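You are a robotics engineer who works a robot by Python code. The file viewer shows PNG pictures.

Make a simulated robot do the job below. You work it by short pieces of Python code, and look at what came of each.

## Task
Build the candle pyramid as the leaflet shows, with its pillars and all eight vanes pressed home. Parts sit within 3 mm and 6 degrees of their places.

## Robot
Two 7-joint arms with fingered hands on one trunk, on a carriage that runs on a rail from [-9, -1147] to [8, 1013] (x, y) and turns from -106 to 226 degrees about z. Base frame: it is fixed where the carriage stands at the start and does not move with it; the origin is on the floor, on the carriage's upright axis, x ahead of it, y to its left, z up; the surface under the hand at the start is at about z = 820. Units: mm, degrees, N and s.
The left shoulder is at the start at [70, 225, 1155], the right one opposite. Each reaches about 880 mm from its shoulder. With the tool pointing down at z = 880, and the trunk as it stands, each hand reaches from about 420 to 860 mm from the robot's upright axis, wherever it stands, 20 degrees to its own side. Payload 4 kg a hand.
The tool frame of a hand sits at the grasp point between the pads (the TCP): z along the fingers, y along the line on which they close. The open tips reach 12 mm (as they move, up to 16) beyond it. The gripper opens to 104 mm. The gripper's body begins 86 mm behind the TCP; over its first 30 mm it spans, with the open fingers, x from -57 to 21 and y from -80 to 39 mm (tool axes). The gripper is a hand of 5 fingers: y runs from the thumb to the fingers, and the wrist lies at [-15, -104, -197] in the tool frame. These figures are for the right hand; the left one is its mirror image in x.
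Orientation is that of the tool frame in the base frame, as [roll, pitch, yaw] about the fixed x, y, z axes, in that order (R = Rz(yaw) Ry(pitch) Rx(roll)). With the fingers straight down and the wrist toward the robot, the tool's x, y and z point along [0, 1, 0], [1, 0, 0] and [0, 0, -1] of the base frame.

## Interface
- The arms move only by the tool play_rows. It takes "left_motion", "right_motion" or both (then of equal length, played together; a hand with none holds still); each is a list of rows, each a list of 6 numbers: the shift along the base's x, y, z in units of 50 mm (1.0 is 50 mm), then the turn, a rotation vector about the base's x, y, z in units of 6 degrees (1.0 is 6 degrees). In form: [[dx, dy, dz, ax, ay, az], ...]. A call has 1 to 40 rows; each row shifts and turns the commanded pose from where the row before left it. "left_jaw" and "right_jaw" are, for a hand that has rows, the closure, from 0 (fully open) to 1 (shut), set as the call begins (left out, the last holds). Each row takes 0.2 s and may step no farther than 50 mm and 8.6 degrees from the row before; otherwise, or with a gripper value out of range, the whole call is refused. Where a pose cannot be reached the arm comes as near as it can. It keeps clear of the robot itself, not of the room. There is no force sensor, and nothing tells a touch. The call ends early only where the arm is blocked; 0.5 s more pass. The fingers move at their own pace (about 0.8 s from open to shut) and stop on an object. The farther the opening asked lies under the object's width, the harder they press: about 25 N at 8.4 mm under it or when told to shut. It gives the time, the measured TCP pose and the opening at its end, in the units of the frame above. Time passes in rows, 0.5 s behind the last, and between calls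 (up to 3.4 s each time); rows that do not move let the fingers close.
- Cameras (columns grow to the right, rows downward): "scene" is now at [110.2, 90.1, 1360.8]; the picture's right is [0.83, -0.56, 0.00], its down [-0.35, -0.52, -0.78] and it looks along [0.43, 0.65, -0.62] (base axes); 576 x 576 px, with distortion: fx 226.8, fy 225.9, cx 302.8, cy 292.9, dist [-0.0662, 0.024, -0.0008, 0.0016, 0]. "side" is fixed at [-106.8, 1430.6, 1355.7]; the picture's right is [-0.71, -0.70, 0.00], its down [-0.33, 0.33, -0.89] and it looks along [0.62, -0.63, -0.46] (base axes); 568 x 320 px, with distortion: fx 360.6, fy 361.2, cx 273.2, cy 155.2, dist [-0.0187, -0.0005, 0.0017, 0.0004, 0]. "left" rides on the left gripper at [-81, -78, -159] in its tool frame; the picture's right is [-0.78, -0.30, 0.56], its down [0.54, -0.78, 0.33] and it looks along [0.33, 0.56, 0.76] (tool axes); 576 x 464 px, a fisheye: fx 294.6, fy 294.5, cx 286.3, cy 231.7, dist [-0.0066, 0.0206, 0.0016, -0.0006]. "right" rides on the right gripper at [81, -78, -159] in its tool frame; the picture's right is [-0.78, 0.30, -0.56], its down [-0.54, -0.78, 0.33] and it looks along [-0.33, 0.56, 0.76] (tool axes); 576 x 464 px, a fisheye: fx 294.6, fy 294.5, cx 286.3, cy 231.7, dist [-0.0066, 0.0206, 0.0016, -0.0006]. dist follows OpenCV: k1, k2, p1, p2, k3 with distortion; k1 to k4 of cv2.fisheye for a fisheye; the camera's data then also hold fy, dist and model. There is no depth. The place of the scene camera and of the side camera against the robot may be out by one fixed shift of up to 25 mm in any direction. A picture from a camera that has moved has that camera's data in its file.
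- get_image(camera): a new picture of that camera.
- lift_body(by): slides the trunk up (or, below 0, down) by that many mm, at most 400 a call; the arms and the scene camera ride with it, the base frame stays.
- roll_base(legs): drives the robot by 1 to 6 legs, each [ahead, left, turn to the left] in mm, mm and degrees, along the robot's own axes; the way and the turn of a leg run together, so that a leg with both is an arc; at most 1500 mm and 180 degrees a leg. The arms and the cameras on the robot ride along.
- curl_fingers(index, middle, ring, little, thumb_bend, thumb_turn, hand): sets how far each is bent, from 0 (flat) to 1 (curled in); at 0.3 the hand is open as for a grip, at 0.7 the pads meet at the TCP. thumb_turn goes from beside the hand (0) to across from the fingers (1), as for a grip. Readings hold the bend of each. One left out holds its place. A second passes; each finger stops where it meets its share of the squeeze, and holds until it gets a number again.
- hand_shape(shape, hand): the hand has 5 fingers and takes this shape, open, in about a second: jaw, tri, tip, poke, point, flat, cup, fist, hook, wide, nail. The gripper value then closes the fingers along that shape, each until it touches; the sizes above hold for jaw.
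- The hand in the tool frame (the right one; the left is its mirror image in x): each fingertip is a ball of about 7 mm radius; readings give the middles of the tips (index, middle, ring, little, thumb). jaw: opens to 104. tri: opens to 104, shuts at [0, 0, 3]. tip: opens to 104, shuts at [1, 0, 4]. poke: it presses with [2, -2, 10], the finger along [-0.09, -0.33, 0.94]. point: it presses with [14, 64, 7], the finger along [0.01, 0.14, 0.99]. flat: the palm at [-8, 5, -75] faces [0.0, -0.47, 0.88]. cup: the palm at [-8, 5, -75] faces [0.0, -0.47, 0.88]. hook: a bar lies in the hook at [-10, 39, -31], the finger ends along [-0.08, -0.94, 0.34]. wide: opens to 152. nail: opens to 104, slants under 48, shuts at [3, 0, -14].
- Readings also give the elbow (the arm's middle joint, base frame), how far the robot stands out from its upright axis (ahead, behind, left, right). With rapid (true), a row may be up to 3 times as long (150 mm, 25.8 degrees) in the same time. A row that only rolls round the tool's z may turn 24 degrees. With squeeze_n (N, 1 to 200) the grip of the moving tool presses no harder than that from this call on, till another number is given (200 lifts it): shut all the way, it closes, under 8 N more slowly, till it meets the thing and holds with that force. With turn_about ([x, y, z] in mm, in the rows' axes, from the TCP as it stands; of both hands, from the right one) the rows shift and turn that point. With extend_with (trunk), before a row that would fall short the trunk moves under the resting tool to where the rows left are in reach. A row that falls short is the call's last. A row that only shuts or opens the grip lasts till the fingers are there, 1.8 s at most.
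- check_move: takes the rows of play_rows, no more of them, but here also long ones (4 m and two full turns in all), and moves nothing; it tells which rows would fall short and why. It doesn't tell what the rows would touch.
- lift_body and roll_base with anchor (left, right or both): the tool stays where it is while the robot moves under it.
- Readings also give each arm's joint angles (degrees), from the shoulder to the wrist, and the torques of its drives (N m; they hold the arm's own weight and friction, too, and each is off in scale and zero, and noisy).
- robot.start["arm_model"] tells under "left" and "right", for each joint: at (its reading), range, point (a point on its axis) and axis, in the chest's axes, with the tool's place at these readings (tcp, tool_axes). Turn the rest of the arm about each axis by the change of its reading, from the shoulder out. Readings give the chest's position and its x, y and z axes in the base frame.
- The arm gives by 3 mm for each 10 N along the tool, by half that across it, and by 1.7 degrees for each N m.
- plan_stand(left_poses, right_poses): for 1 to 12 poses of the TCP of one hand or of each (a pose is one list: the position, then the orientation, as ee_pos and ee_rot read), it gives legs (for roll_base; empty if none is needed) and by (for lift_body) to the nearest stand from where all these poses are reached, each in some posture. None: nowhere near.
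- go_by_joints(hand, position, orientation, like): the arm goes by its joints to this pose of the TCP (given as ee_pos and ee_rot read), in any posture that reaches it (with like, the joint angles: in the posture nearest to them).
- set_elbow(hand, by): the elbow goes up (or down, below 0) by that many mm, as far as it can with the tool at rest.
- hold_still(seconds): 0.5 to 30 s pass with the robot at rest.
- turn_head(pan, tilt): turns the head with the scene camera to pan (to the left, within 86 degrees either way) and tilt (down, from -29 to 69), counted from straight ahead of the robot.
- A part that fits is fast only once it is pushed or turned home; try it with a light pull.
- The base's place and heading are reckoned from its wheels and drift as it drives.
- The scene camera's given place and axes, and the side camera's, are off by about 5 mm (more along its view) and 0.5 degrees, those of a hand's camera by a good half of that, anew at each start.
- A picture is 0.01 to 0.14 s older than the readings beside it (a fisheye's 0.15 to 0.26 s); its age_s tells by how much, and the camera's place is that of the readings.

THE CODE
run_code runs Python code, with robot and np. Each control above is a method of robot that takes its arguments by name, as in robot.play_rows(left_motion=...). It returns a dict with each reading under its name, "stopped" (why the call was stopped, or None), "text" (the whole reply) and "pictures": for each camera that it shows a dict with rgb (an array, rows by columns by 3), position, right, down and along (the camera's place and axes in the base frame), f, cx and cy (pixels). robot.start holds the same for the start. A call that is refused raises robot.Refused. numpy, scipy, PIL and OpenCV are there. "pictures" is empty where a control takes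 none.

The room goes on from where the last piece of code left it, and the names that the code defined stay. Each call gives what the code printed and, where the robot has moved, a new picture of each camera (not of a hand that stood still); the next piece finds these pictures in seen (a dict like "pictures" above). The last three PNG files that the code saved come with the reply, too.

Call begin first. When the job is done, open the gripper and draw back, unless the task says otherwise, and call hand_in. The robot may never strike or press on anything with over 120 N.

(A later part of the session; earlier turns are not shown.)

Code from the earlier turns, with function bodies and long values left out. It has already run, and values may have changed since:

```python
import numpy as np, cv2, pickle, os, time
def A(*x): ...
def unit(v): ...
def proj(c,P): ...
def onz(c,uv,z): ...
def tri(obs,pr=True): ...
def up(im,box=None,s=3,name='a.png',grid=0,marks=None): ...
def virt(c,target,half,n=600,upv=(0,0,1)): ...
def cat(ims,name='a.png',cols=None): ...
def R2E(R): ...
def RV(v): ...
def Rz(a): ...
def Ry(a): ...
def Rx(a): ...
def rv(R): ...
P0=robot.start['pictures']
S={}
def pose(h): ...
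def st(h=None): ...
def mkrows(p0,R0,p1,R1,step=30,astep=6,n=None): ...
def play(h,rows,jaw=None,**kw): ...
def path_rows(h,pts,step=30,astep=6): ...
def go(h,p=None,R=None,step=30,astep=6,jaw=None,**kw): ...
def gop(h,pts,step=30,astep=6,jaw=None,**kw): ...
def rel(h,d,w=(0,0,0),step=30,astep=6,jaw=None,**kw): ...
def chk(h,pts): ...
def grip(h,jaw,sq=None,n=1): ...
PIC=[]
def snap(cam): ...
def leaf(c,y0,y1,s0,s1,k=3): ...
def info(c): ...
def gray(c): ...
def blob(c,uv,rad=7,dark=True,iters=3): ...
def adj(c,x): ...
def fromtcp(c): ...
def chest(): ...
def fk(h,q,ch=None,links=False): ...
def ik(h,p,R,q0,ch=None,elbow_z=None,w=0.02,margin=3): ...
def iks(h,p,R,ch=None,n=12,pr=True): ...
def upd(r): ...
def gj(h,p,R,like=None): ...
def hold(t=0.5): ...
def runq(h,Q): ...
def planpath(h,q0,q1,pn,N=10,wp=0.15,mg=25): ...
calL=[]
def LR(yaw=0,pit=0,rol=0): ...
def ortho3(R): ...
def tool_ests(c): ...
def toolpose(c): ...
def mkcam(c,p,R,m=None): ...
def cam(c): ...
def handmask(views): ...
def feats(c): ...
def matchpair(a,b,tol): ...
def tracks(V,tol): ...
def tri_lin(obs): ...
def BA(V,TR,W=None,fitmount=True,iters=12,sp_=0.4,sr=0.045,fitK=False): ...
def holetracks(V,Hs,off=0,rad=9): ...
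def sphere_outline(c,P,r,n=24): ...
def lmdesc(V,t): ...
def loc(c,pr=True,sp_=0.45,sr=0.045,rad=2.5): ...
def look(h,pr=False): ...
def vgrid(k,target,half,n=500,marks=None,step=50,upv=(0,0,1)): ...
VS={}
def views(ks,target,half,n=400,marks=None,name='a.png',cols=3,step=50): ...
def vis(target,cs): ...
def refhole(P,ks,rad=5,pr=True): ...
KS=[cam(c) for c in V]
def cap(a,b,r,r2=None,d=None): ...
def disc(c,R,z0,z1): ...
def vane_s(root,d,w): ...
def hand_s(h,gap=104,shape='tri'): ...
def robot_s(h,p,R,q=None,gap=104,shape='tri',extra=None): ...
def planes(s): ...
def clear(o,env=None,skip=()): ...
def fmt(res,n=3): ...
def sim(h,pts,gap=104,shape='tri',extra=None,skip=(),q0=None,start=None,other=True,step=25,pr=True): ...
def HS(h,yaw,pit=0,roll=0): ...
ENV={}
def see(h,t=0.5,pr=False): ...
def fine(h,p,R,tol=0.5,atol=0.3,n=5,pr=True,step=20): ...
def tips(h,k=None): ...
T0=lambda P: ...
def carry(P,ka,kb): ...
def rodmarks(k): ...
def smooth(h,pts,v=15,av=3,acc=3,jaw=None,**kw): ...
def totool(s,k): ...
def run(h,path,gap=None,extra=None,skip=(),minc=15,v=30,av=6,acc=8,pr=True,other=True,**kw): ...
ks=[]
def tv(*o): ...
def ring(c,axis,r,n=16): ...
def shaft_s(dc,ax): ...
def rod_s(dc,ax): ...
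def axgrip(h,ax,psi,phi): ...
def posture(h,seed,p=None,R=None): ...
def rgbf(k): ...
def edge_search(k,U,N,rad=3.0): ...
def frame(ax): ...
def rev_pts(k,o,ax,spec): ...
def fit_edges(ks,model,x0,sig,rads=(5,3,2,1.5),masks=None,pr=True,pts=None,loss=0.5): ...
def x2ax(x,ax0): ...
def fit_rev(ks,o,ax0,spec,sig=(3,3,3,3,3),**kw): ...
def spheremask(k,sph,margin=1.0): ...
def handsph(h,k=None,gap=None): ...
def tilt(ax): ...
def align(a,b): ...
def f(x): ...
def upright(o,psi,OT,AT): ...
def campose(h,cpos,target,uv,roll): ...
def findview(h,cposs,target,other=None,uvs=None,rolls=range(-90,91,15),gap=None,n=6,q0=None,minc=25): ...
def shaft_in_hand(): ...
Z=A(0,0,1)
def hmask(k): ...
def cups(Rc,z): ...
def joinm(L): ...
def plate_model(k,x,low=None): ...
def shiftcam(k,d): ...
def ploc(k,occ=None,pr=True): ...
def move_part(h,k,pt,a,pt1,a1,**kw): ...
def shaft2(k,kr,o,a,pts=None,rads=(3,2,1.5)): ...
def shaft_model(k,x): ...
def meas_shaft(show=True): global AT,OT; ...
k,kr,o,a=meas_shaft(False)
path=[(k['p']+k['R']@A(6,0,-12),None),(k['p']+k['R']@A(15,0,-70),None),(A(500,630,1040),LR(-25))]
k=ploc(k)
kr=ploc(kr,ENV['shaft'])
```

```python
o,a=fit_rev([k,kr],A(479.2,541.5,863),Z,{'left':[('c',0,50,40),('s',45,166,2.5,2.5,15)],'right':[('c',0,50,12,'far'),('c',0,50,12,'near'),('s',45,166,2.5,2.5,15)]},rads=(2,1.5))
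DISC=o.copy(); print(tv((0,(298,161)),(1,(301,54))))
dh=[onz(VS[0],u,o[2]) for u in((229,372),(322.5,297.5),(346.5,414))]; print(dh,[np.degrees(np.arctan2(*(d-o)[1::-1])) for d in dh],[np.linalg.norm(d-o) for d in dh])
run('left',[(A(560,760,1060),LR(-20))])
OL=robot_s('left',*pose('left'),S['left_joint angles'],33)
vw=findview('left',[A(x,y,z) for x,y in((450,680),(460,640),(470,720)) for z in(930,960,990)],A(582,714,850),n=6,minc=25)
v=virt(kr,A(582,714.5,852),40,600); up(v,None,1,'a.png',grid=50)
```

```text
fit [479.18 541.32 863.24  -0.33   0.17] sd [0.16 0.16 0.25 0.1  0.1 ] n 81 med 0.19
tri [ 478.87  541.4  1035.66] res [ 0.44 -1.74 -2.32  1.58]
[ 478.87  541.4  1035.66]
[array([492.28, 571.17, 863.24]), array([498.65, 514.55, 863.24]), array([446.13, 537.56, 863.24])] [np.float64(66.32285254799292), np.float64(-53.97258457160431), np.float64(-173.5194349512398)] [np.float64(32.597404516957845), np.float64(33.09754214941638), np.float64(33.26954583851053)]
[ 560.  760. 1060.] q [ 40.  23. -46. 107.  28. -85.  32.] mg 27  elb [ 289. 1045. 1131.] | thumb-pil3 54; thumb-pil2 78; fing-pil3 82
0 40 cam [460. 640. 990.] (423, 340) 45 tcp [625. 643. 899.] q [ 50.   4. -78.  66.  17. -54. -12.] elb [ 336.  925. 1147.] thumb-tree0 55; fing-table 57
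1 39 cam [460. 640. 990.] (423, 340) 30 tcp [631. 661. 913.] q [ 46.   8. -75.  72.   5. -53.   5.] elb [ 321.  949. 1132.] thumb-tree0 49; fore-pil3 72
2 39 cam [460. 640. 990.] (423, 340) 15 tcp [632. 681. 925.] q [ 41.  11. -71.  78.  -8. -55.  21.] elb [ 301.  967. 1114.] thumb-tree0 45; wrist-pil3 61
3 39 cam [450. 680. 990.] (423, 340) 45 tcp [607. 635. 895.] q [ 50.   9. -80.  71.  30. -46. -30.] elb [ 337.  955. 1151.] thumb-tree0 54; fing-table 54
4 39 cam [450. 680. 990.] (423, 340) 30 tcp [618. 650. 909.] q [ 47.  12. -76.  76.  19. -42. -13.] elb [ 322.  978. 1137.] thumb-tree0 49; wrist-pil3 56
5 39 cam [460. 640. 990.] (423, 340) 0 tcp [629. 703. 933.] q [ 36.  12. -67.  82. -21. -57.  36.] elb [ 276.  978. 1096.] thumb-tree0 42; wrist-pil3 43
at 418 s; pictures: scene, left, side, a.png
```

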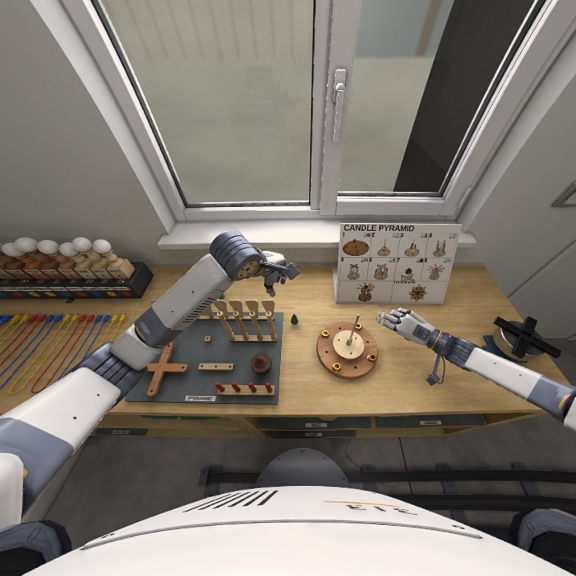

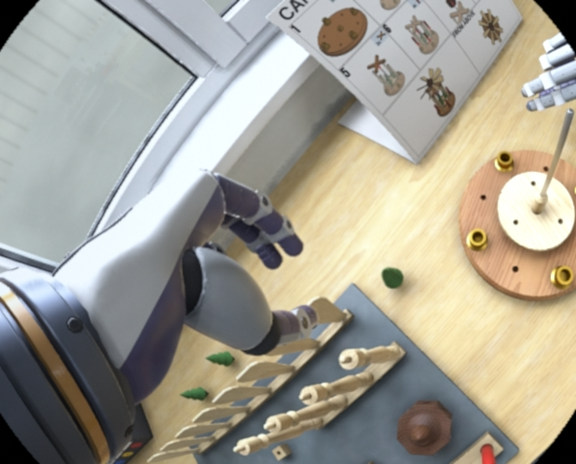

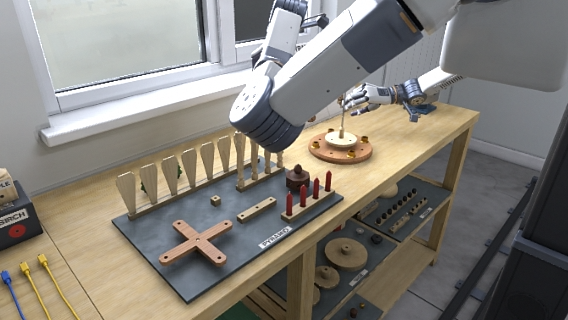

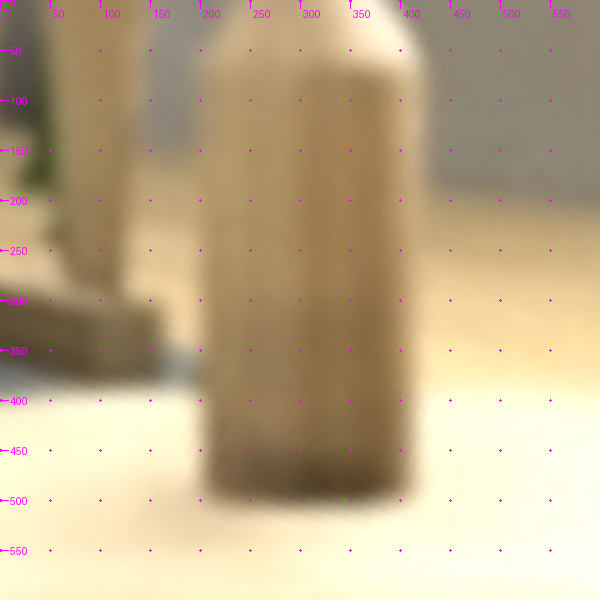

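```python
vw=findview('right',[A(x,y,z) for x,y in((560,400),(590,420),(330,560),(340,640),(540,380),(500,400)) for z in(880,900,930)],A(582,714,850),OL,n=8,minc=22)
```

```text
0 45 cam [500. 400. 930.] (170, 130) -75 tcp [625. 543. 970.] q [ 41.  42. -68.  66. -11.  48.  -4.] elb [ 254.  258. 1170.] palm-shaft 57; fing-shaft 60
1 44 cam [540. 380. 930.] (260, 90) -90 tcp [647. 536. 974.] q [ 40.  43. -65.  69. -20.  39. -26.] elb [ 249.  256. 1168.] thumb-leaflet 56; fing-leaflet 70
2 44 cam [540. 380. 930.] (170, 130) -90 tcp [622. 545. 990.] q [ 43.  40. -66.  58. -17.  62. -15.] elb [ 268.  270. 1171.] fing-shaft 61; palm-shaft 62
3 43 cam [560. 400. 930.] (170, 130) -90 tcp [633. 570. 987.] q [ 47.  35. -69.  53. -19.  65. -14.] elb [ 290.  294. 1170.] thumb-leaflet 65; palm-shaft 67
4 42 cam [500. 400. 930.] (110, 230) -60 tcp [616. 550. 972.] q [ 46.  30. -71.  38.  -4.  79.  20.] elb [ 298.  319. 1158.] thumb-leaflet 74; cam-table 75
5 42 cam [330. 560. 900.] (150, 340) 15 tcp [481. 667. 960.] q [ 13.  38. -57.  91.   7.  33. -21.] elb [ 150.  276. 1097.] cam-table 43; palm-shaft 46
6 41 cam [500. 400. 900.] (170, 130) -75 tcp [624. 539. 955.] q [ 38.  39. -65.  58.  -8.  56.  -9.] elb [ 253.  276. 1151.] cam-table 45; cam-plate 55
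7 41 cam [500. 400. 900.] (260, 90) -90 tcp [625. 537. 958.] q [ 29.  42. -58.  74. -12.  32. -35.] elb [ 213.  256. 1140.] palm-shaft 44; cam-table 47
at 418 s; pictures: none, as the robot has not moved
```

```python
T0=A(582,714.5,852)
kk=[cam(PIC[i]) for i in(12,17,121,141,33,36)]
views(kk,T0,42,400,marks=[A(582,714.5,885),A(582,714.5,820.2)])
print([ (np.round(k['position']),np.round(np.linalg.norm(k['position']-T0))) for k in kk])
```

```text
[(array([ 315.,  364., 1067.]), np.float64(490.0)), (array([ 310.,  379., 1057.]), np.float64(478.0)), (array([ 331.,  637., 1128.]), np.float64(381.0)), (array([358., 341., 906.]), np.float64(439.0)), (array([ 422.,  549., 1092.]), np.float64(333.0)), (array([ 369.,  432., 1100.]), np.float64(432.0))]
at 418 s; pictures: a.png
```

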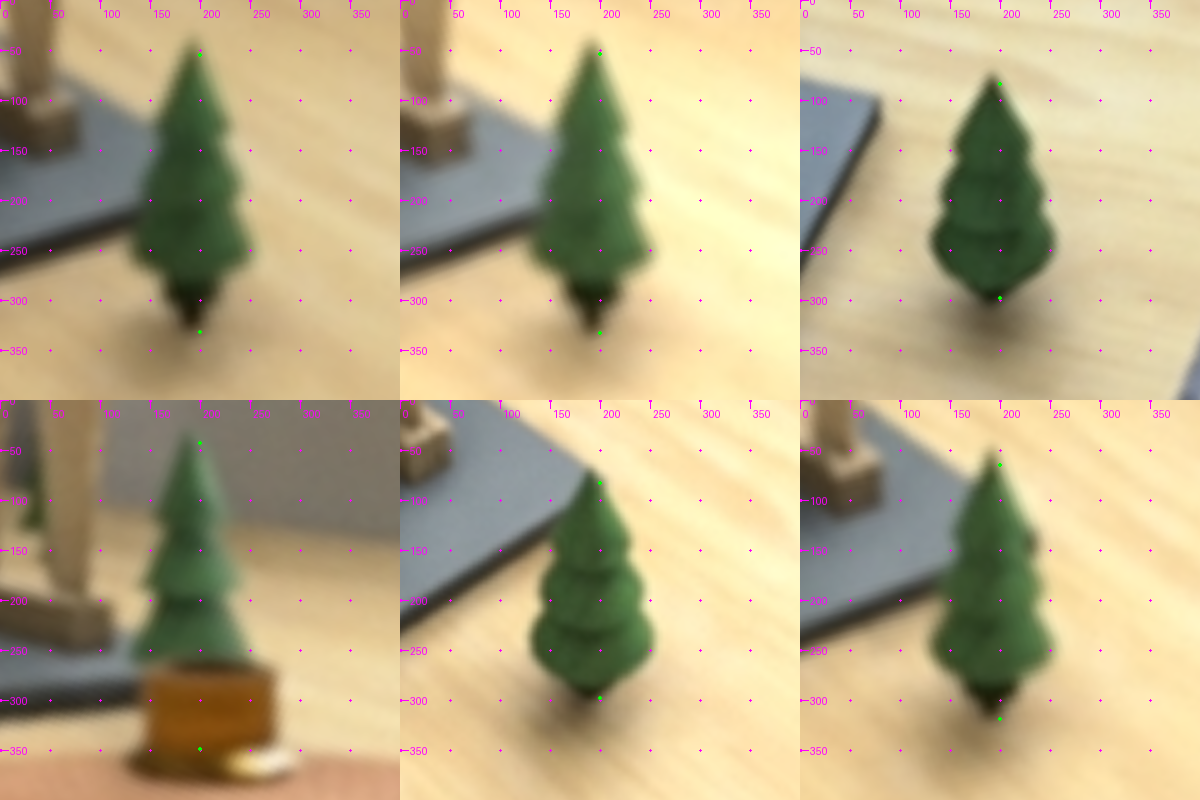

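```python
def tree_spec(p):
    # s measured from the peg's foot
    top,z1,r1,n1,z2,r2,n2,z3,r3=p
    return [('s',z1+1.5,top-4,r1*(top-z1-1.5)/(top-z1)+.05,r1*4/(top-z1)+.3,6),('s',z2+1.5,z1-5,r2-(r2-n1)*1.5/(z1-z2),n1+(r2-n1)*5/(z1-z2),3),('s',z3+1.5,z2-6,r3-(r3-n2)*1.5/(z2-z3),n2+(r3-n2)*6/(z2-z3),3),('c',z3,r3,7,'near')]
kk=[cam(PIC[i]) for i in(121,141,33,36,34,37,38)]+[KS[4],KS[5]]
p0=A(69,48,8,5.5,34,10.5,7.5,18,13)
x=fit_edges(kk,lambda k,x:rev_pts(k,A(x[0],x[1],820.2),Z,tree_spec(x[2:])),np.r_[581.5,716,p0],[2,2,2,1,1,1,1,1,1,1,1],rads=(2,1.5,1.5))
TP=x[2:]; TSPEC=tree_spec(TP); TREE=[A(x[0],x[1],820.2)]
for g in((694.5,1006),(681,1098)):
    kk=vis(A(*g,850),calL[:6])+[ks[1],ks[2]]
    x=fit_edges(kk,lambda k,x:rev_pts(k,A(x[0],x[1],820.2),Z,TSPEC),g,[4,4],rads=(4,3,2,1.5)); TREE.append(A(x[0],x[1],820.2))
ims=[]
for T,kk in((TREE[0],[cam(PIC[i]) for i in(121,141,33)]),(TREE[1],[KS[0],KS[4],KS[5]]),(TREE[2],[KS[0],KS[4],ks[2]])):
    for k in kk:
        v=virt(k,T+A(0,0,33),42,300); ims.append(up(v,None,1,None,marks=proj(v,rev_pts(k,T,Z,TSPEC)[0])))
cat(ims,'a.png',3)
cat([up(KS[0],(180,40,380,240),3,None,grid=20),up(KS[1],(60,0,260,200),3,None,grid=20)],'b.png')
```

```text
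fit [581.31 716.45  67.64  47.95   7.67   5.72  34.05  10.52   7.63  18.22  13.08] sd [0.15 0.13 0.67 0.91 0.39 0.52 0.93 0.41 0.67 0.33 0.18] n 148 med 0.16
fit [ 695.5  1003.91] sd [0.15 0.12] n 146 med 0.11
fit [ 685.44 1102.15] sd [0.18 0.15] n 101 med 0.13
at 418 s; pictures: a.png, b.png
```

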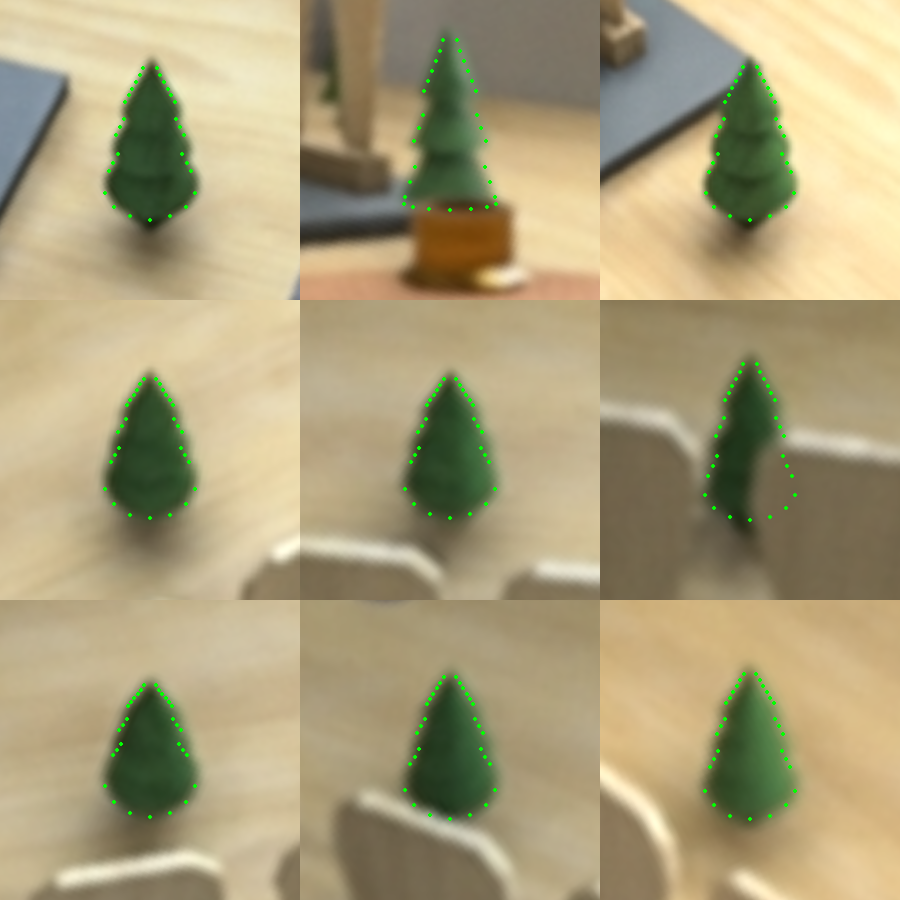

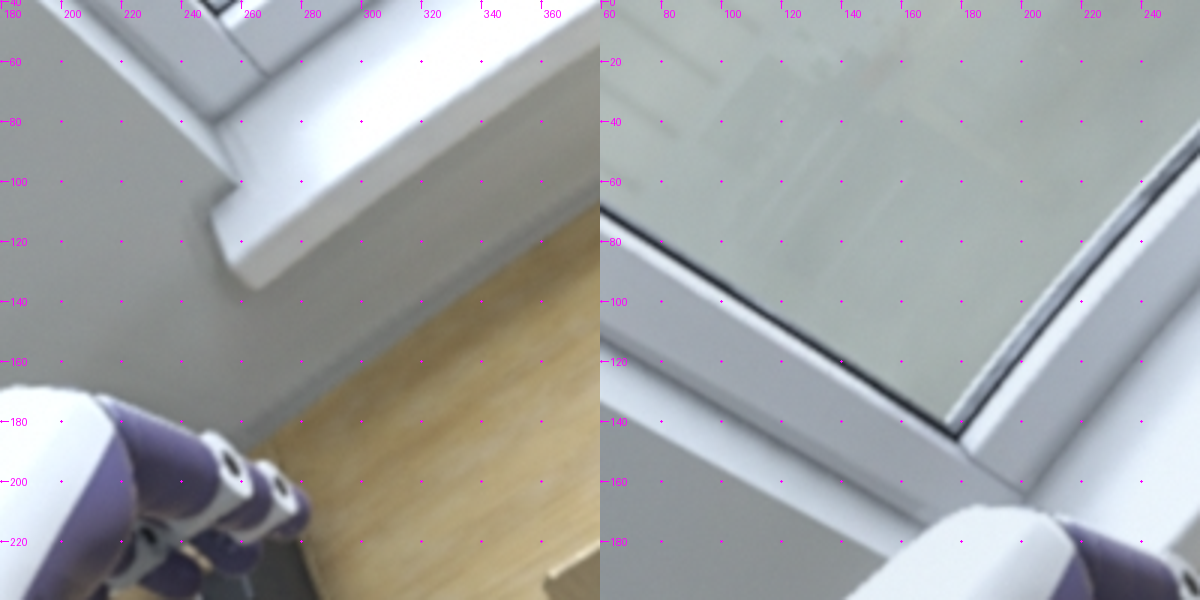

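```python
print(tri([(KS[0],(255.5,128)),(ks[3],(307.5,127)),(P0['side'],(45,137))]))
def tree_s(f,a=Z): 
    return np.vstack([cap(f+a*3,f+a*14,3,6),cap(f+a*25,f+a*65,12,2.5)])
for i in range(3): ENV['tree%d'%i]=tree_s(TREE[i])
hp=DISC+33*A(np.cos(np.radians(66.3)),np.sin(np.radians(66.3)),0)
def treegrip(f,psi,s=30.3,y0=1.4,h='left'):
    R=LR(psi); return f+A(0,0,s)-R@A(0,y0,3),R
pP,RP=treegrip(hp+A(0,0,-9),-24); qP=ik('left',pP,RP,[28,3,-57,87,19,-60,41])[0]
o=robot_s('left',pP,RP,qP,17,'tri'); print(np.round(qP),fmt(clear(o),5))
vw=findview('right',[A(x,y,z) for x,y in((500,380),(530,390),(480,360),(310,440),(320,480),(330,420)) for z in(895,910,925)],hp+A(0,0,15),o,n=8,minc=25,uvs=[(110,230),(170,130),(150,340),(260,90),(200,230),(80,170),(60,280)])
```

```text
tri [ 865.12 1256.45  969.02] res [ 1.01  0.21  5.34 -4.26  1.61  5.51]
[ 865.12 1256.45  969.02]
[ 30.   1. -64.  83.   2. -67.  43.] palm-shaft 7; fing-shaft 12; thumb-shaft 15; fing-cups 35; fing-plate 37
0 45 cam [330. 420. 925.] (110, 230) -30 tcp [521. 454. 926.] q [  7.  50. -49.  79.  33.  47.   6.] elb [ 117.  224. 1136.] thumb-plate 53; thumb-cups 57
1 45 cam [330. 420. 925.] (80, 170) -45 tcp [524. 418. 922.] q [ -1.  49. -39.  84.  41.  38.  -9.] elb [  85.  223. 1132.] thumb-plate 63; thumb-table 69
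2 45 cam [330. 420. 925.] (80, 170) -60 tcp [522. 431. 955.] q [ -3.  51. -37.  89.  37.  40. -19.] elb [  82.  217. 1139.] cam-table 72; fing-shaft 79
3 44 cam [330. 420. 910.] (110, 230) -45 tcp [515. 466. 947.] q [  7.  50. -49.  80.  28.  52.  -4.] elb [ 116.  224. 1135.] fing-other.fing 50; fing-other.palm 50
4 44 cam [330. 420. 925.] (60, 280) -75 tcp [517. 448. 971.] q [  5.  48. -47.  78.  34.  60.   2.] elb [ 112.  230. 1129.] wrist-table 52; fore-table 58
5 44 cam [330. 420. 925.] (110, 230) -45 tcp [517. 467. 951.] q [  7.  52. -48.  84.  28.  46.  -4.] elb [ 114.  215. 1145.] fing-other.palm 48; fing-other.fing 49
6 44 cam [330. 420. 910.] (80, 170) -60 tcp [520. 429. 949.] q [ -2.  49. -39.  85.  36.  46. -17.] elb [  85.  225. 1131.] cam-table 55; wrist-table 69
7 43 cam [330. 420. 910.] (80, 170) -45 tcp [524. 418. 916.] q [  0.  47. -41.  80.  40.  44.  -6.] elb [  91.  232. 1124.] wrist-table 50; fore-table 57
at 418 s; pictures: none, as the robot has not moved
```

```python
src=open('lib5.py').read().replace("np.maximum(765-P[:,0],0)","np.maximum(835-P[:,0],0)").replace("815-P[:,0]","865-P[:,0]"); open('lib5.py','w').write(src); exec(src)
o=vw[3]; RVIEW=(o[1],o[2])
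run('right',[(RVIEW[0]+A(10,-35,15),RVIEW[1]),RVIEW]); kr=see('right',pr=True)
for psi in(-45,-30,-15,0,15):
    p,R=treegrip(TREE[0],psi); print(psi); sim('left',[(p+A(0,-15,170),R),(p+A(0,0,60),R),(p,R)],gap=33,skip=[('fing','tree0'),('thumb','tree0')])
```

```text
[525. 431. 962.] q [  9.  53. -49.  78.  28.  54.  -0.] mg 61  elb [ 121.  210. 1152.] | cam-table 61; thumb-table 71; thumb-plate 72
[515. 466. 947.] q [  7.  50. -49.  80.  28.  52.  -4.] mg 62  elb [ 117.  224. 1136.] | fing-shaft 52; cam-table 55; wrist-table 62
loc 178 right 70 med 0.67 [ 0.27  0.39 -0.18  0.03  0.04 -0.01]
-45
[ 580.  702. 1024.] q [ 45.  19. -51.  92.  42. -70.   6.] mg 35  elb [ 312. 1020. 1141.] | thumb-pil3 53; thumb-pil2 84; fing-pil3 89
[580. 717. 914.] q [ 37.  19. -54.  82.  40. -56.  -0.] mg 42  elb [ 281. 1019. 1112.] | wrist-pil3 23; thumb-pil3 26; fing-vane7 34
[580. 717. 854.] q [ 35.  16. -55.  72.  40. -47.  -5.] mg 39  elb [ 273. 1003. 1100.] | wrist-pil3 -20; wrist-pil2 2; fore-pil3 5
-30
[ 580.  702. 1024.] q [ 42.  17. -51.  95.  29. -75.  23.] mg 34  elb [ 305. 1007. 1130.] | thumb-pil3 54; thumb-pil2 88; fing-pil3 91
[580. 717. 914.] q [ 35.  17. -53.  85.  25. -59.  20.] mg 40  elb [ 272. 1010. 1102.] | wrist-pil3 21; fing-vane7 27; thumb-pil3 28
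[580. 717. 854.] q [ 33.  15. -55.  76.  23. -50.  19.] mg 38  elb [ 262.  997. 1091.] | wrist-pil3 -23; fore-pil3 4; cam-pil3 6
-15
[ 580.  702. 1024.] q [ 41.  13. -51.  96.  18. -82.  38.] mg 31  elb [ 302.  988. 1121.] | thumb-pil3 55; thumb-pil2 89; fing-pil3 90
[580. 717. 914.] q [ 34.  15. -54.  86.  13. -66.  39.] mg 36  elb [ 268.  996. 1094.] | fing-vane7 22; wrist-pil3 25; thumb-pil3 35
[580. 717. 854.] q [ 31.  13. -55.  77.  10. -56.  39.] mg 36  elb [ 258.  984. 1084.] | wrist-pil3 -13; cam-pil3 16; palm-vane7 16
0
[ 580.  701. 1024.] q [ 40.   9. -51.  95.   9. -90.  51.] mg 25  elb [ 302.  964. 1115.] | thumb-pil3 56; fing-pil3 86; thumb-pil2 91
[580. 716. 914.] q [ 33.  11. -55.  85.   4. -74.  54.] mg 28  elb [ 268.  975. 1090.] | fing-vane7 20; palm-pil3 33; wrist-pil3 35
[580. 716. 854.] q [ 31.  10. -56.  76.   1. -65.  56.] mg 33  elb [ 258.  965. 1081.] | wrist-pil3 3; palm-vane7 13; palm-pil3 17
15
[ 580.  701. 1024.] q [ 40.   5. -51.  92.   1. -98.  63.] mg 17  elb [ 303.  937. 1114.] | thumb-pil3 54; fing-pil3 78; thumb-pil2 86
[580. 716. 914.] q [ 34.   7. -55.  82.  -3. -82.  67.] mg 20  elb [ 271.  950. 1088.] | fing-vane7 16; palm-pil3 35; fing-pil3 38
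[580. 716. 854.] q [ 32.   6. -56.  73.  -6. -73.  71.] mg 29  elb [ 261.  940. 1081.] | palm-vane7 14; fing-vane7 14; fing-tray 16
at 420 s; pictures: scene, right, side
```

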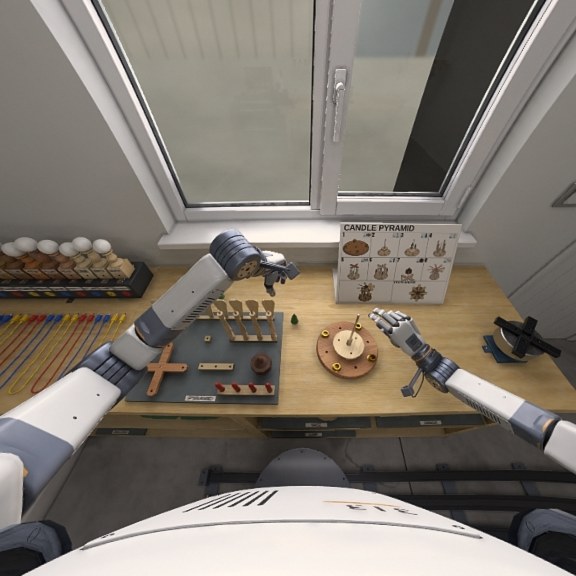

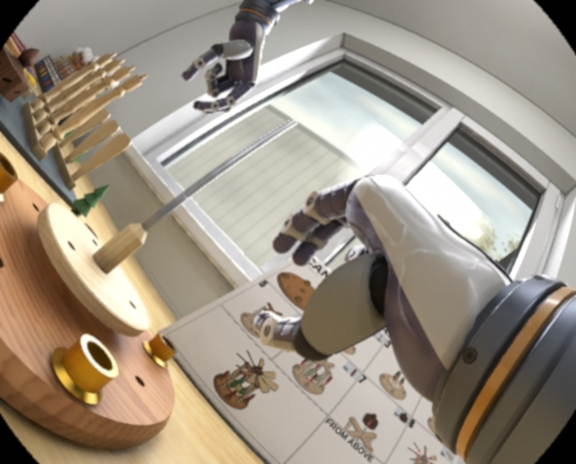

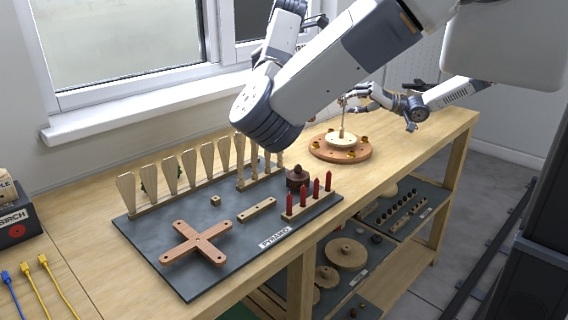

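```python
p,R=treegrip(TREE[0],17)
run('left',[(p+A(0,-15,170),R),(p+A(0,-3,60),R)],gap=33,minc=12)
k=fine('left',p+A(0,0,50),R,tol=0.7,n=3); kr=see('right',0)
f,a=fit_rev([k,kr],TREE[0],Z,TSPEC,sig=(1,1,.2,.3,.3),rads=(2,1.5),masks=[spheremask(k,handsph('left',k)),spheremask(kr,ENV['shaft'])]); print(f-TREE[0])
sim('left',[(p,R)],gap=33,skip=[('fing','tree0'),('thumb','tree0')])
views([k,kr],TREE[0]+A(0,0,45),60,500,marks=np.vstack([ring(TREE[0]+A(0,0,18),Z,13),TREE[0]+A(0,0,68)]))
```

```text
[ 580.  701. 1024.] q [ 40.   4. -51.  91.  -0. -99.  64.] mg 16  elb [ 304.  933. 1114.] | thumb-pil3 54; fing-pil3 78; thumb-pil2 86
[580. 713. 914.] q [ 34.   6. -55.  81.  -4. -83.  69.] mg 19  elb [ 272.  944. 1089.] | fing-vane7 18; fing-tree0 24; thumb-tree0 26
fine left 3 at [580.51 716.33 903.15] err [-0.54 -0.28  0.35] [ 0.08  0.42 -0.17]
fit [580.99 716.59 820.21   0.03   0.04] sd [0.34 0.3  0.19 0.29 0.28] n 18 med 0.25
[-0.32  0.14  0.01]
[580. 716. 854.] q [ 32.   5. -56.  72.  -7. -74.  72.] mg 28  elb [ 262.  936. 1081.] | fing-vane7 13; palm-vane7 14; fing-tray 16
at 427 s; pictures: scene, left, side, a.png
```

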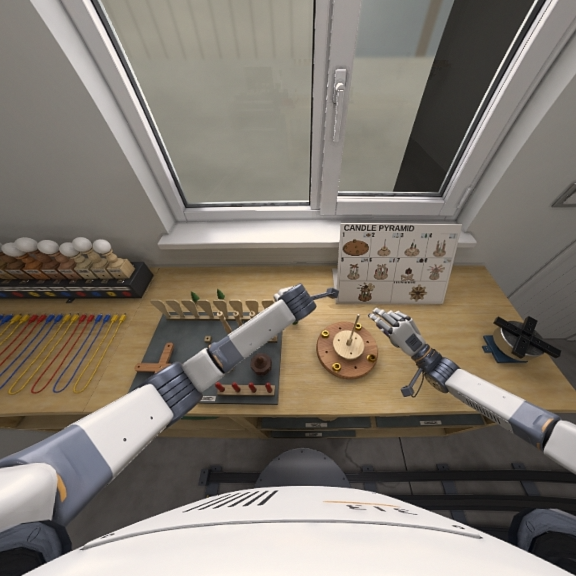

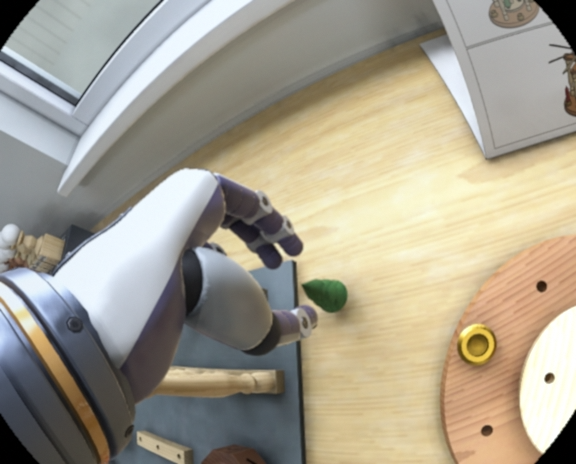

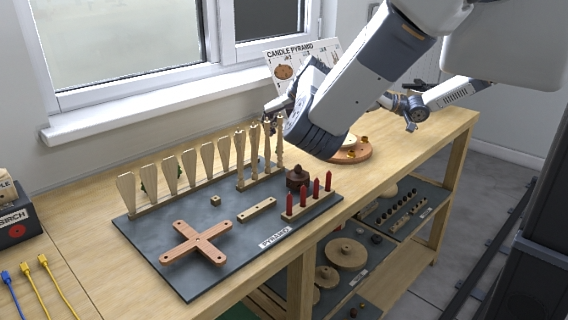

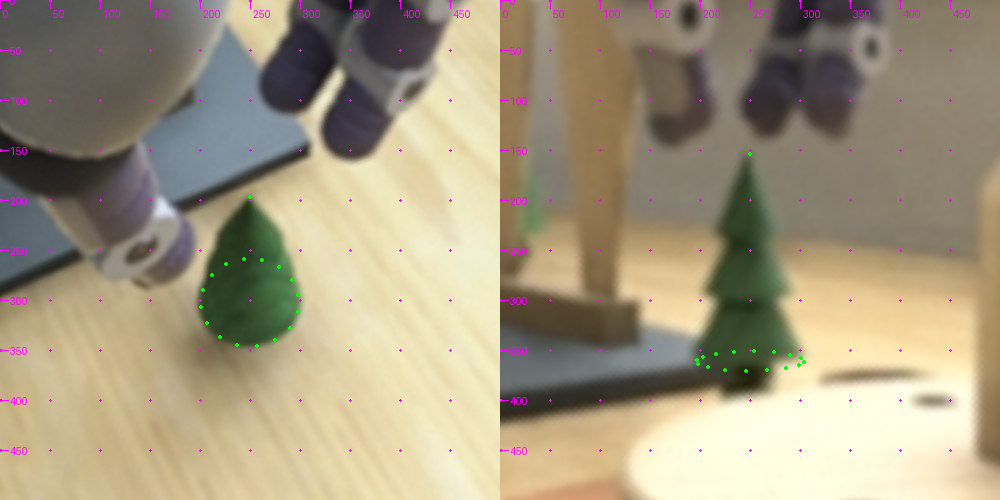

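```python
p,R=treegrip(A(581.1,716.5,820.2),17)
smooth('left',[(p,R)],v=8,acc=3); k=fine('left',p,R,tol=0.45)
grip('left',0.77,sq=4); grip('left',1.0,sq=4); k0=see('left',1); print(S['left_finger_gap'],S['left_fingertips']); kr0=see('right',0)
rel('left',A(0,0,8),step=3); k1=see('left',2); print(S['left_finger_gap'],S['left_fingertips']); kr=see('right',0)
views([k0,kr0,k1,kr],TREE[0]+A(0,0,45),50,450,marks=np.vstack([TREE[0]+A(0,0,68),TREE[0]+A(0,0,76)]),cols=2)
```

```text
fine left 5 at [580.52 716.32 853.6 ] err [-0.76 -0.23 -0.1 ] [ 0.05  0.33 -0.14]
18.4 [[-9.6, 16.1, 3.9], [9.1, 16.2, 4.7], [24.9, -6.0, -61.9], [35.4, -5.3, -66.6], [-0.2, -16.5, 2.4]]
18.3 [[-9.6, 16.1, 3.9], [9.1, 16.2, 4.7], [24.9, -6.0, -61.9], [35.4, -5.3, -66.6], [-0.2, -16.5, 2.4]]
at 441 s; pictures: scene, left, side, a.png
```

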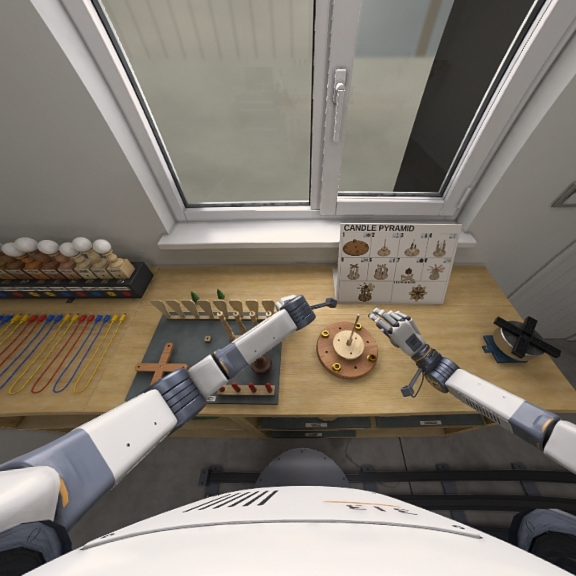

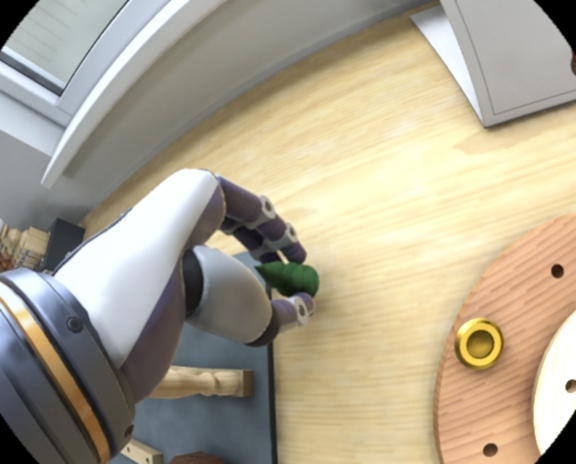

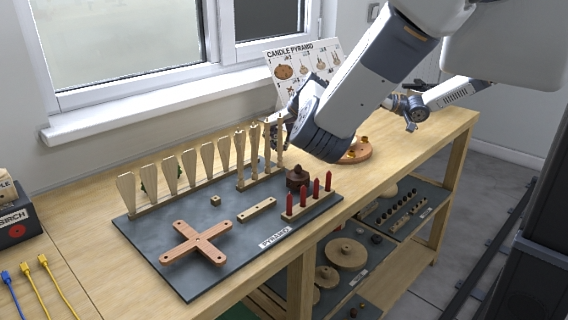

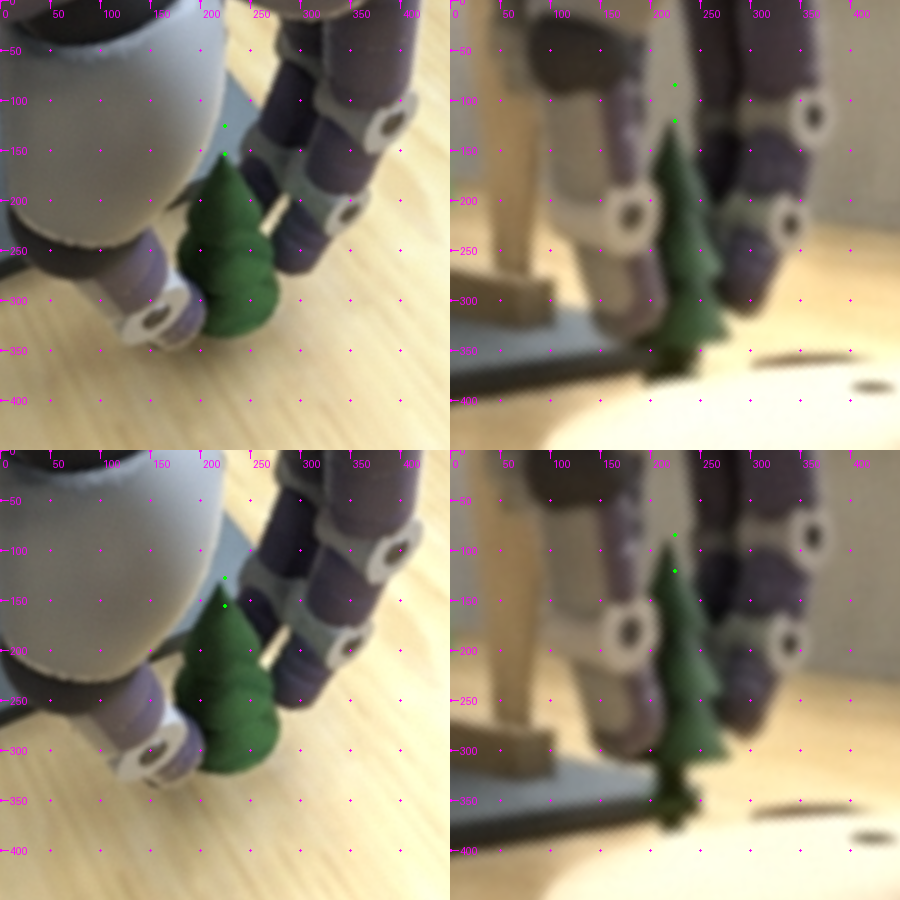

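```python
FT=k0['R'].T@(TREE[0]-k0['p']); AT=k0['R'].T@Z
held=totool(ENV.pop('tree0'),k0)
pA,RA=upright(hp+A(0,0,15),-24,FT,AT)
path=[(k1['p']+A(0,-3,55),None),(A(560,660,925),LR(0)),(pA+unit(hp-DISC)*25+A(0,0,5),RA),(pA+unit(hp-DISC)*2,RA)]
run('left',path,gap=19,extra=held,minc=6,v=15,av=3,acc=4)
k=see('left'); kr=see('right',0)
f=k['p']+k['R']@FT
views([k,kr],f+A(0,0,20),55,600,marks=np.vstack([f,f+A(0,0,68),hp]))
```

```text
[580. 713. 916.] q [ 33.   6. -54.  82.  -5. -84.  69.] mg 28  elb [ 269.  942. 1087.] | fing-vane7 15; palm-vane7 20; palm-pil3 22
[560. 660. 925.] q [ 34.   5. -58.  84.   1. -78.  58.] mg 28  elb [ 274.  938. 1090.] | fing-vane7 38; cam-shaft 43; fing-pil3 47
[502. 595. 917.] q [ 34.   5. -66.  88.   8. -70.  44.] mg 28  elb [ 270.  938. 1087.] | held-shaft 23; held-cups 24; palm-shaft 33
[492. 574. 912.] q [ 33.   3. -67.  86.   6. -70.  46.] mg 26  elb [ 267.  921. 1085.] | palm-shaft 10; held-shaft 15; fing-shaft 20
at 446 s; pictures: scene, left, side, a.png
```

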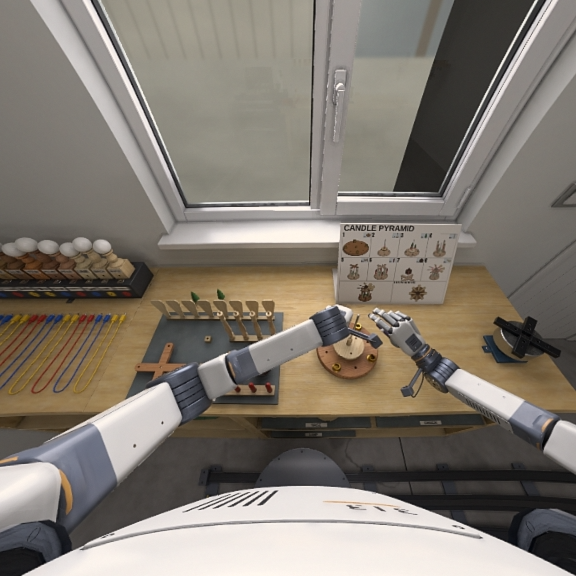

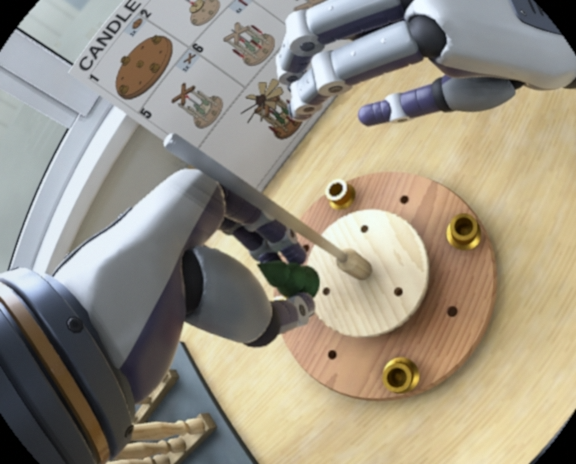

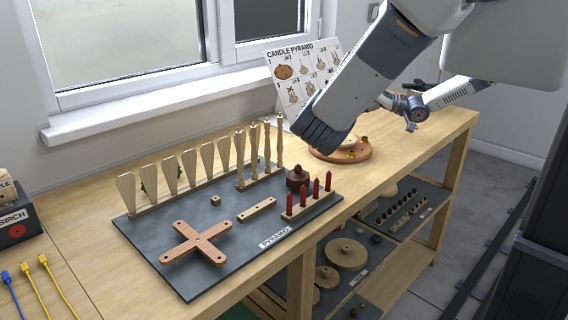

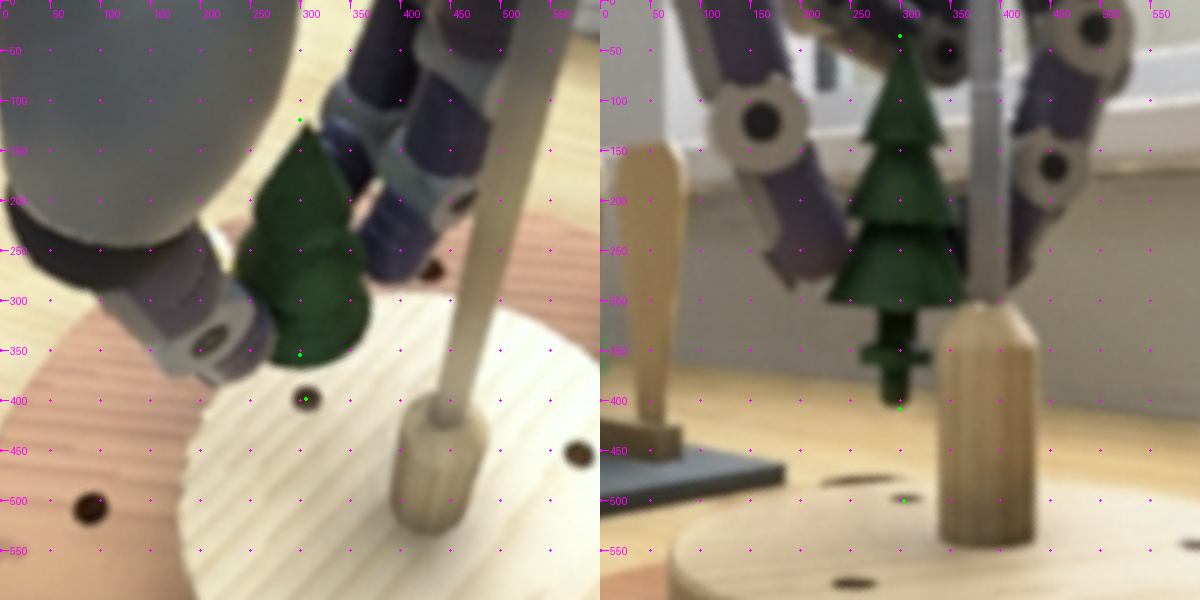

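```python
TS_R=[('s',50,63,7.0,2.0,5),('s',35.5,44,10.1,7.0,4),('s',19.5,28,12.6,9.6,3),('c',18.2,13.1,6,'near'),('s',1.5,6,2.9,2.9,4),('s',12,16,3.7,3.7,3),('c',0,2.9,3,'near')]
TS_L=[('s',50,63,7.0,2.0,5),('s',35.5,40,10.1,8.4,3),('s',19.5,23,12.6,11.4,2),('c',18.2,13.1,11,'near')]
def darkhole(k,P,z,rad=6):
    u,q=blob(k,proj(k,P),rad); u,q=blob(k,u,5); return onz(k,u,z),q
def meas_part(spec,L,target,occ,show=True,h='left',gap=None,sig=(1.5,1.5,1.5,3,3),half=40,rads=(3,2,1.5),zc=15):
    global FT,AT
    oh='right' if h=='left' else 'left'
    k=see(h); kr=see(oh,0); hs=handsph(h,k,gap); f=k['p']+k['R']@FT; a=k['R']@AT
    oc=np.vstack([hs,occ,np.c_[held[:,:3]@k['R'].T+k['p'],held[:,3]]]); k=ploc(k,oc,False); kr=ploc(kr,oc,False); f=k['p']+k['R']@FT
    hs2=hs.copy(); hs2[:,3]-=1.5; o2=np.vstack([hs2,occ])
    f,a=fit_rev([k,kr],f,a,spec,sig=sig,rads=rads,masks=[spheremask(k,o2,0.5),spheremask(kr,o2,0.5)],pr=False)
    FT=k['R'].T@(f-k['p']); AT=k['R'].T@a
    print('foot-target',f-target,'tilt',tilt(a),'FT',FT,'tcp',k['p'],'gap',S[h+'_finger_gap'])
    if show:
        ims=[]
        for c in(k,kr):
            v=virt(c,target+A(0,0,zc),half,600); ims.append(up(v,None,1,None,marks=proj(v,np.vstack([rev_pts(c,f,a,spec[c['cam']])[0],target]))))
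        cat(ims)
    return k,kr,f,a
TSP={'left':TS_L,'right':TS_R}
k,kr,f,a=meas_part(TSP,68,hp,ENV['shaft'],half=50,zc=35)
hh,q=darkhole(k,hp,863.2); print(hh,hp,q); u,q=blob(kr,proj(kr,hp),4); tri([(k,proj(k,hh)),(kr,u)])
```

```text
foot-target [-0.68  1.77 17.25] tilt [ 0.98 -0.9 ] FT [-0.45 -0.16 33.38] tcp [492.09 573.83 913.87] gap 17.5
[492.57 571.38 863.2 ] [492.45 571.53 863.24] 0.76657826
tri [492.48 571.38 863.32] res [0.01 0.05 0.04 0.03]
at 447 s; pictures: scene, side, a.png
```

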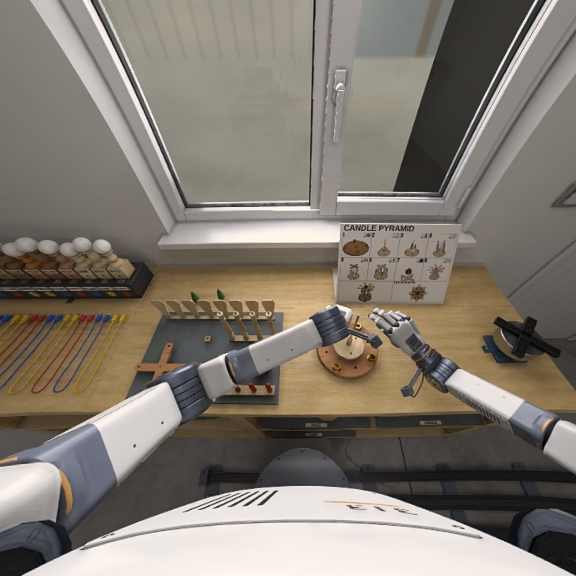

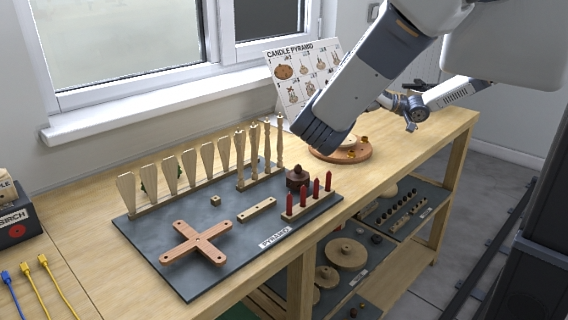

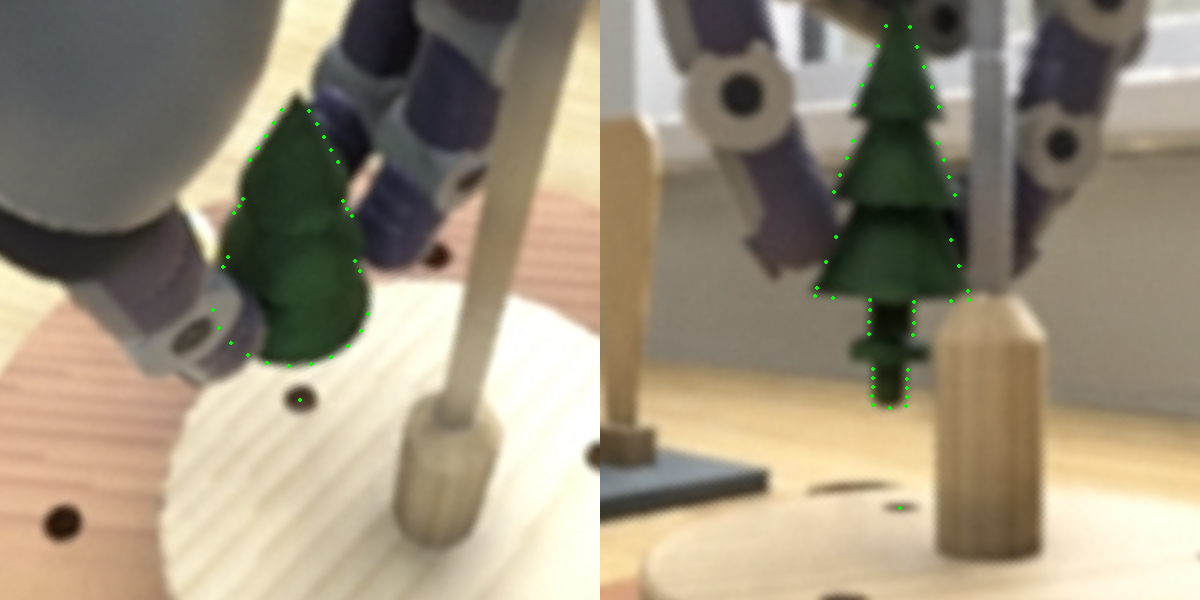

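```python
def servo(meas,target,st_,dz=2.0,tol=0.3,n=6,h='left',fixtilt=0.8):
    k,kr,f,a=st_
    for it in range(n):
        e=target+A(0,0,dz)-f
        if np.linalg.norm(e[:2])<tol and abs(e[2])<1.2 and np.linalg.norm(tilt(a))<2*fixtilt: break
        if np.linalg.norm(tilt(a))>fixtilt and f[2]-target[2]>dz+2 or np.linalg.norm(tilt(a))>2*fixtilt: move_part(h,k,f,a,target+A(0,0,dz+(1.5 if np.linalg.norm(e)>5 else 0)),Z,step=5,astep=1.5)
        else: rel(h,e+A(0,0,1.5 if np.linalg.norm(e)>5 else 0),step=4)
        k,kr,f,a=meas()
    return k,kr,f,a
def sink(meas,target,st_,depth,stepz=2.5,h='left',maxslip=1.5,n=12):
    k,kr,f,a=st_; F0=FT.copy()
    for it in range(n):
        rem=f[2]-(target[2]-depth)
        if rem<0.4: break
        z0=f[2]; d=min(stepz,rem+0.5); lat=(target-f)[:2]*(0.7 if f[2]>target[2] else 0)
        rel(h,A(lat[0],lat[1],-d),step=1.3); k,kr,f,a=meas()
        if abs((FT-F0)@AT)>maxslip: print('slipped in the grip'); break
        if z0-f[2]<0.25*d and d>1.5: print('not sinking'); break
    return k,kr,f,a
hp=A(492.5,571.4,863.25)
meas=lambda:meas_part(TSP,68,hp,ENV['shaft'],half=45,zc=22)
stt=servo(meas,hp,(k,kr,f,a))
stt=sink(meas,hp,stt,7.5)
```

```text
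foot-target [-0.01 -0.28  2.81] tilt [-0.64  0.98] FT [-0.44 -0.37 32.87] tcp [492.43 572.11 898.92] gap 16.5
foot-target [-0.02 -0.39  0.35] tilt [-0.47  1.  ] FT [-0.35 -0.34 33.12] tcp [492.34 571.95 896.72] gap 16.5
foot-target [-0.09 -0.32 -1.82] tilt [-0.22  0.96] FT [-0.34 -0.45 33.08] tcp [492.38 571.97 894.5 ] gap 17.7
foot-target [-0.13  0.51 -3.97] tilt [0.51 0.81] FT [-0.68 -0.38 32.83] tcp [492.39 573.13 892.09] gap 17.6
foot-target [ 0.29 -0.18 -6.59] tilt [0.58 0.49] FT [-0.44 -0.22 33.09] tcp [492.58 572.28 889.73] gap 17.6
foot-target [ 0.09  0.14 -7.74] tilt [0.42 0.23] FT [-0.49 -0.57 32.73] tcp [492.73 572.49 888.24] gap 17.6
at 454 s; pictures: scene, left, side, a.png
```

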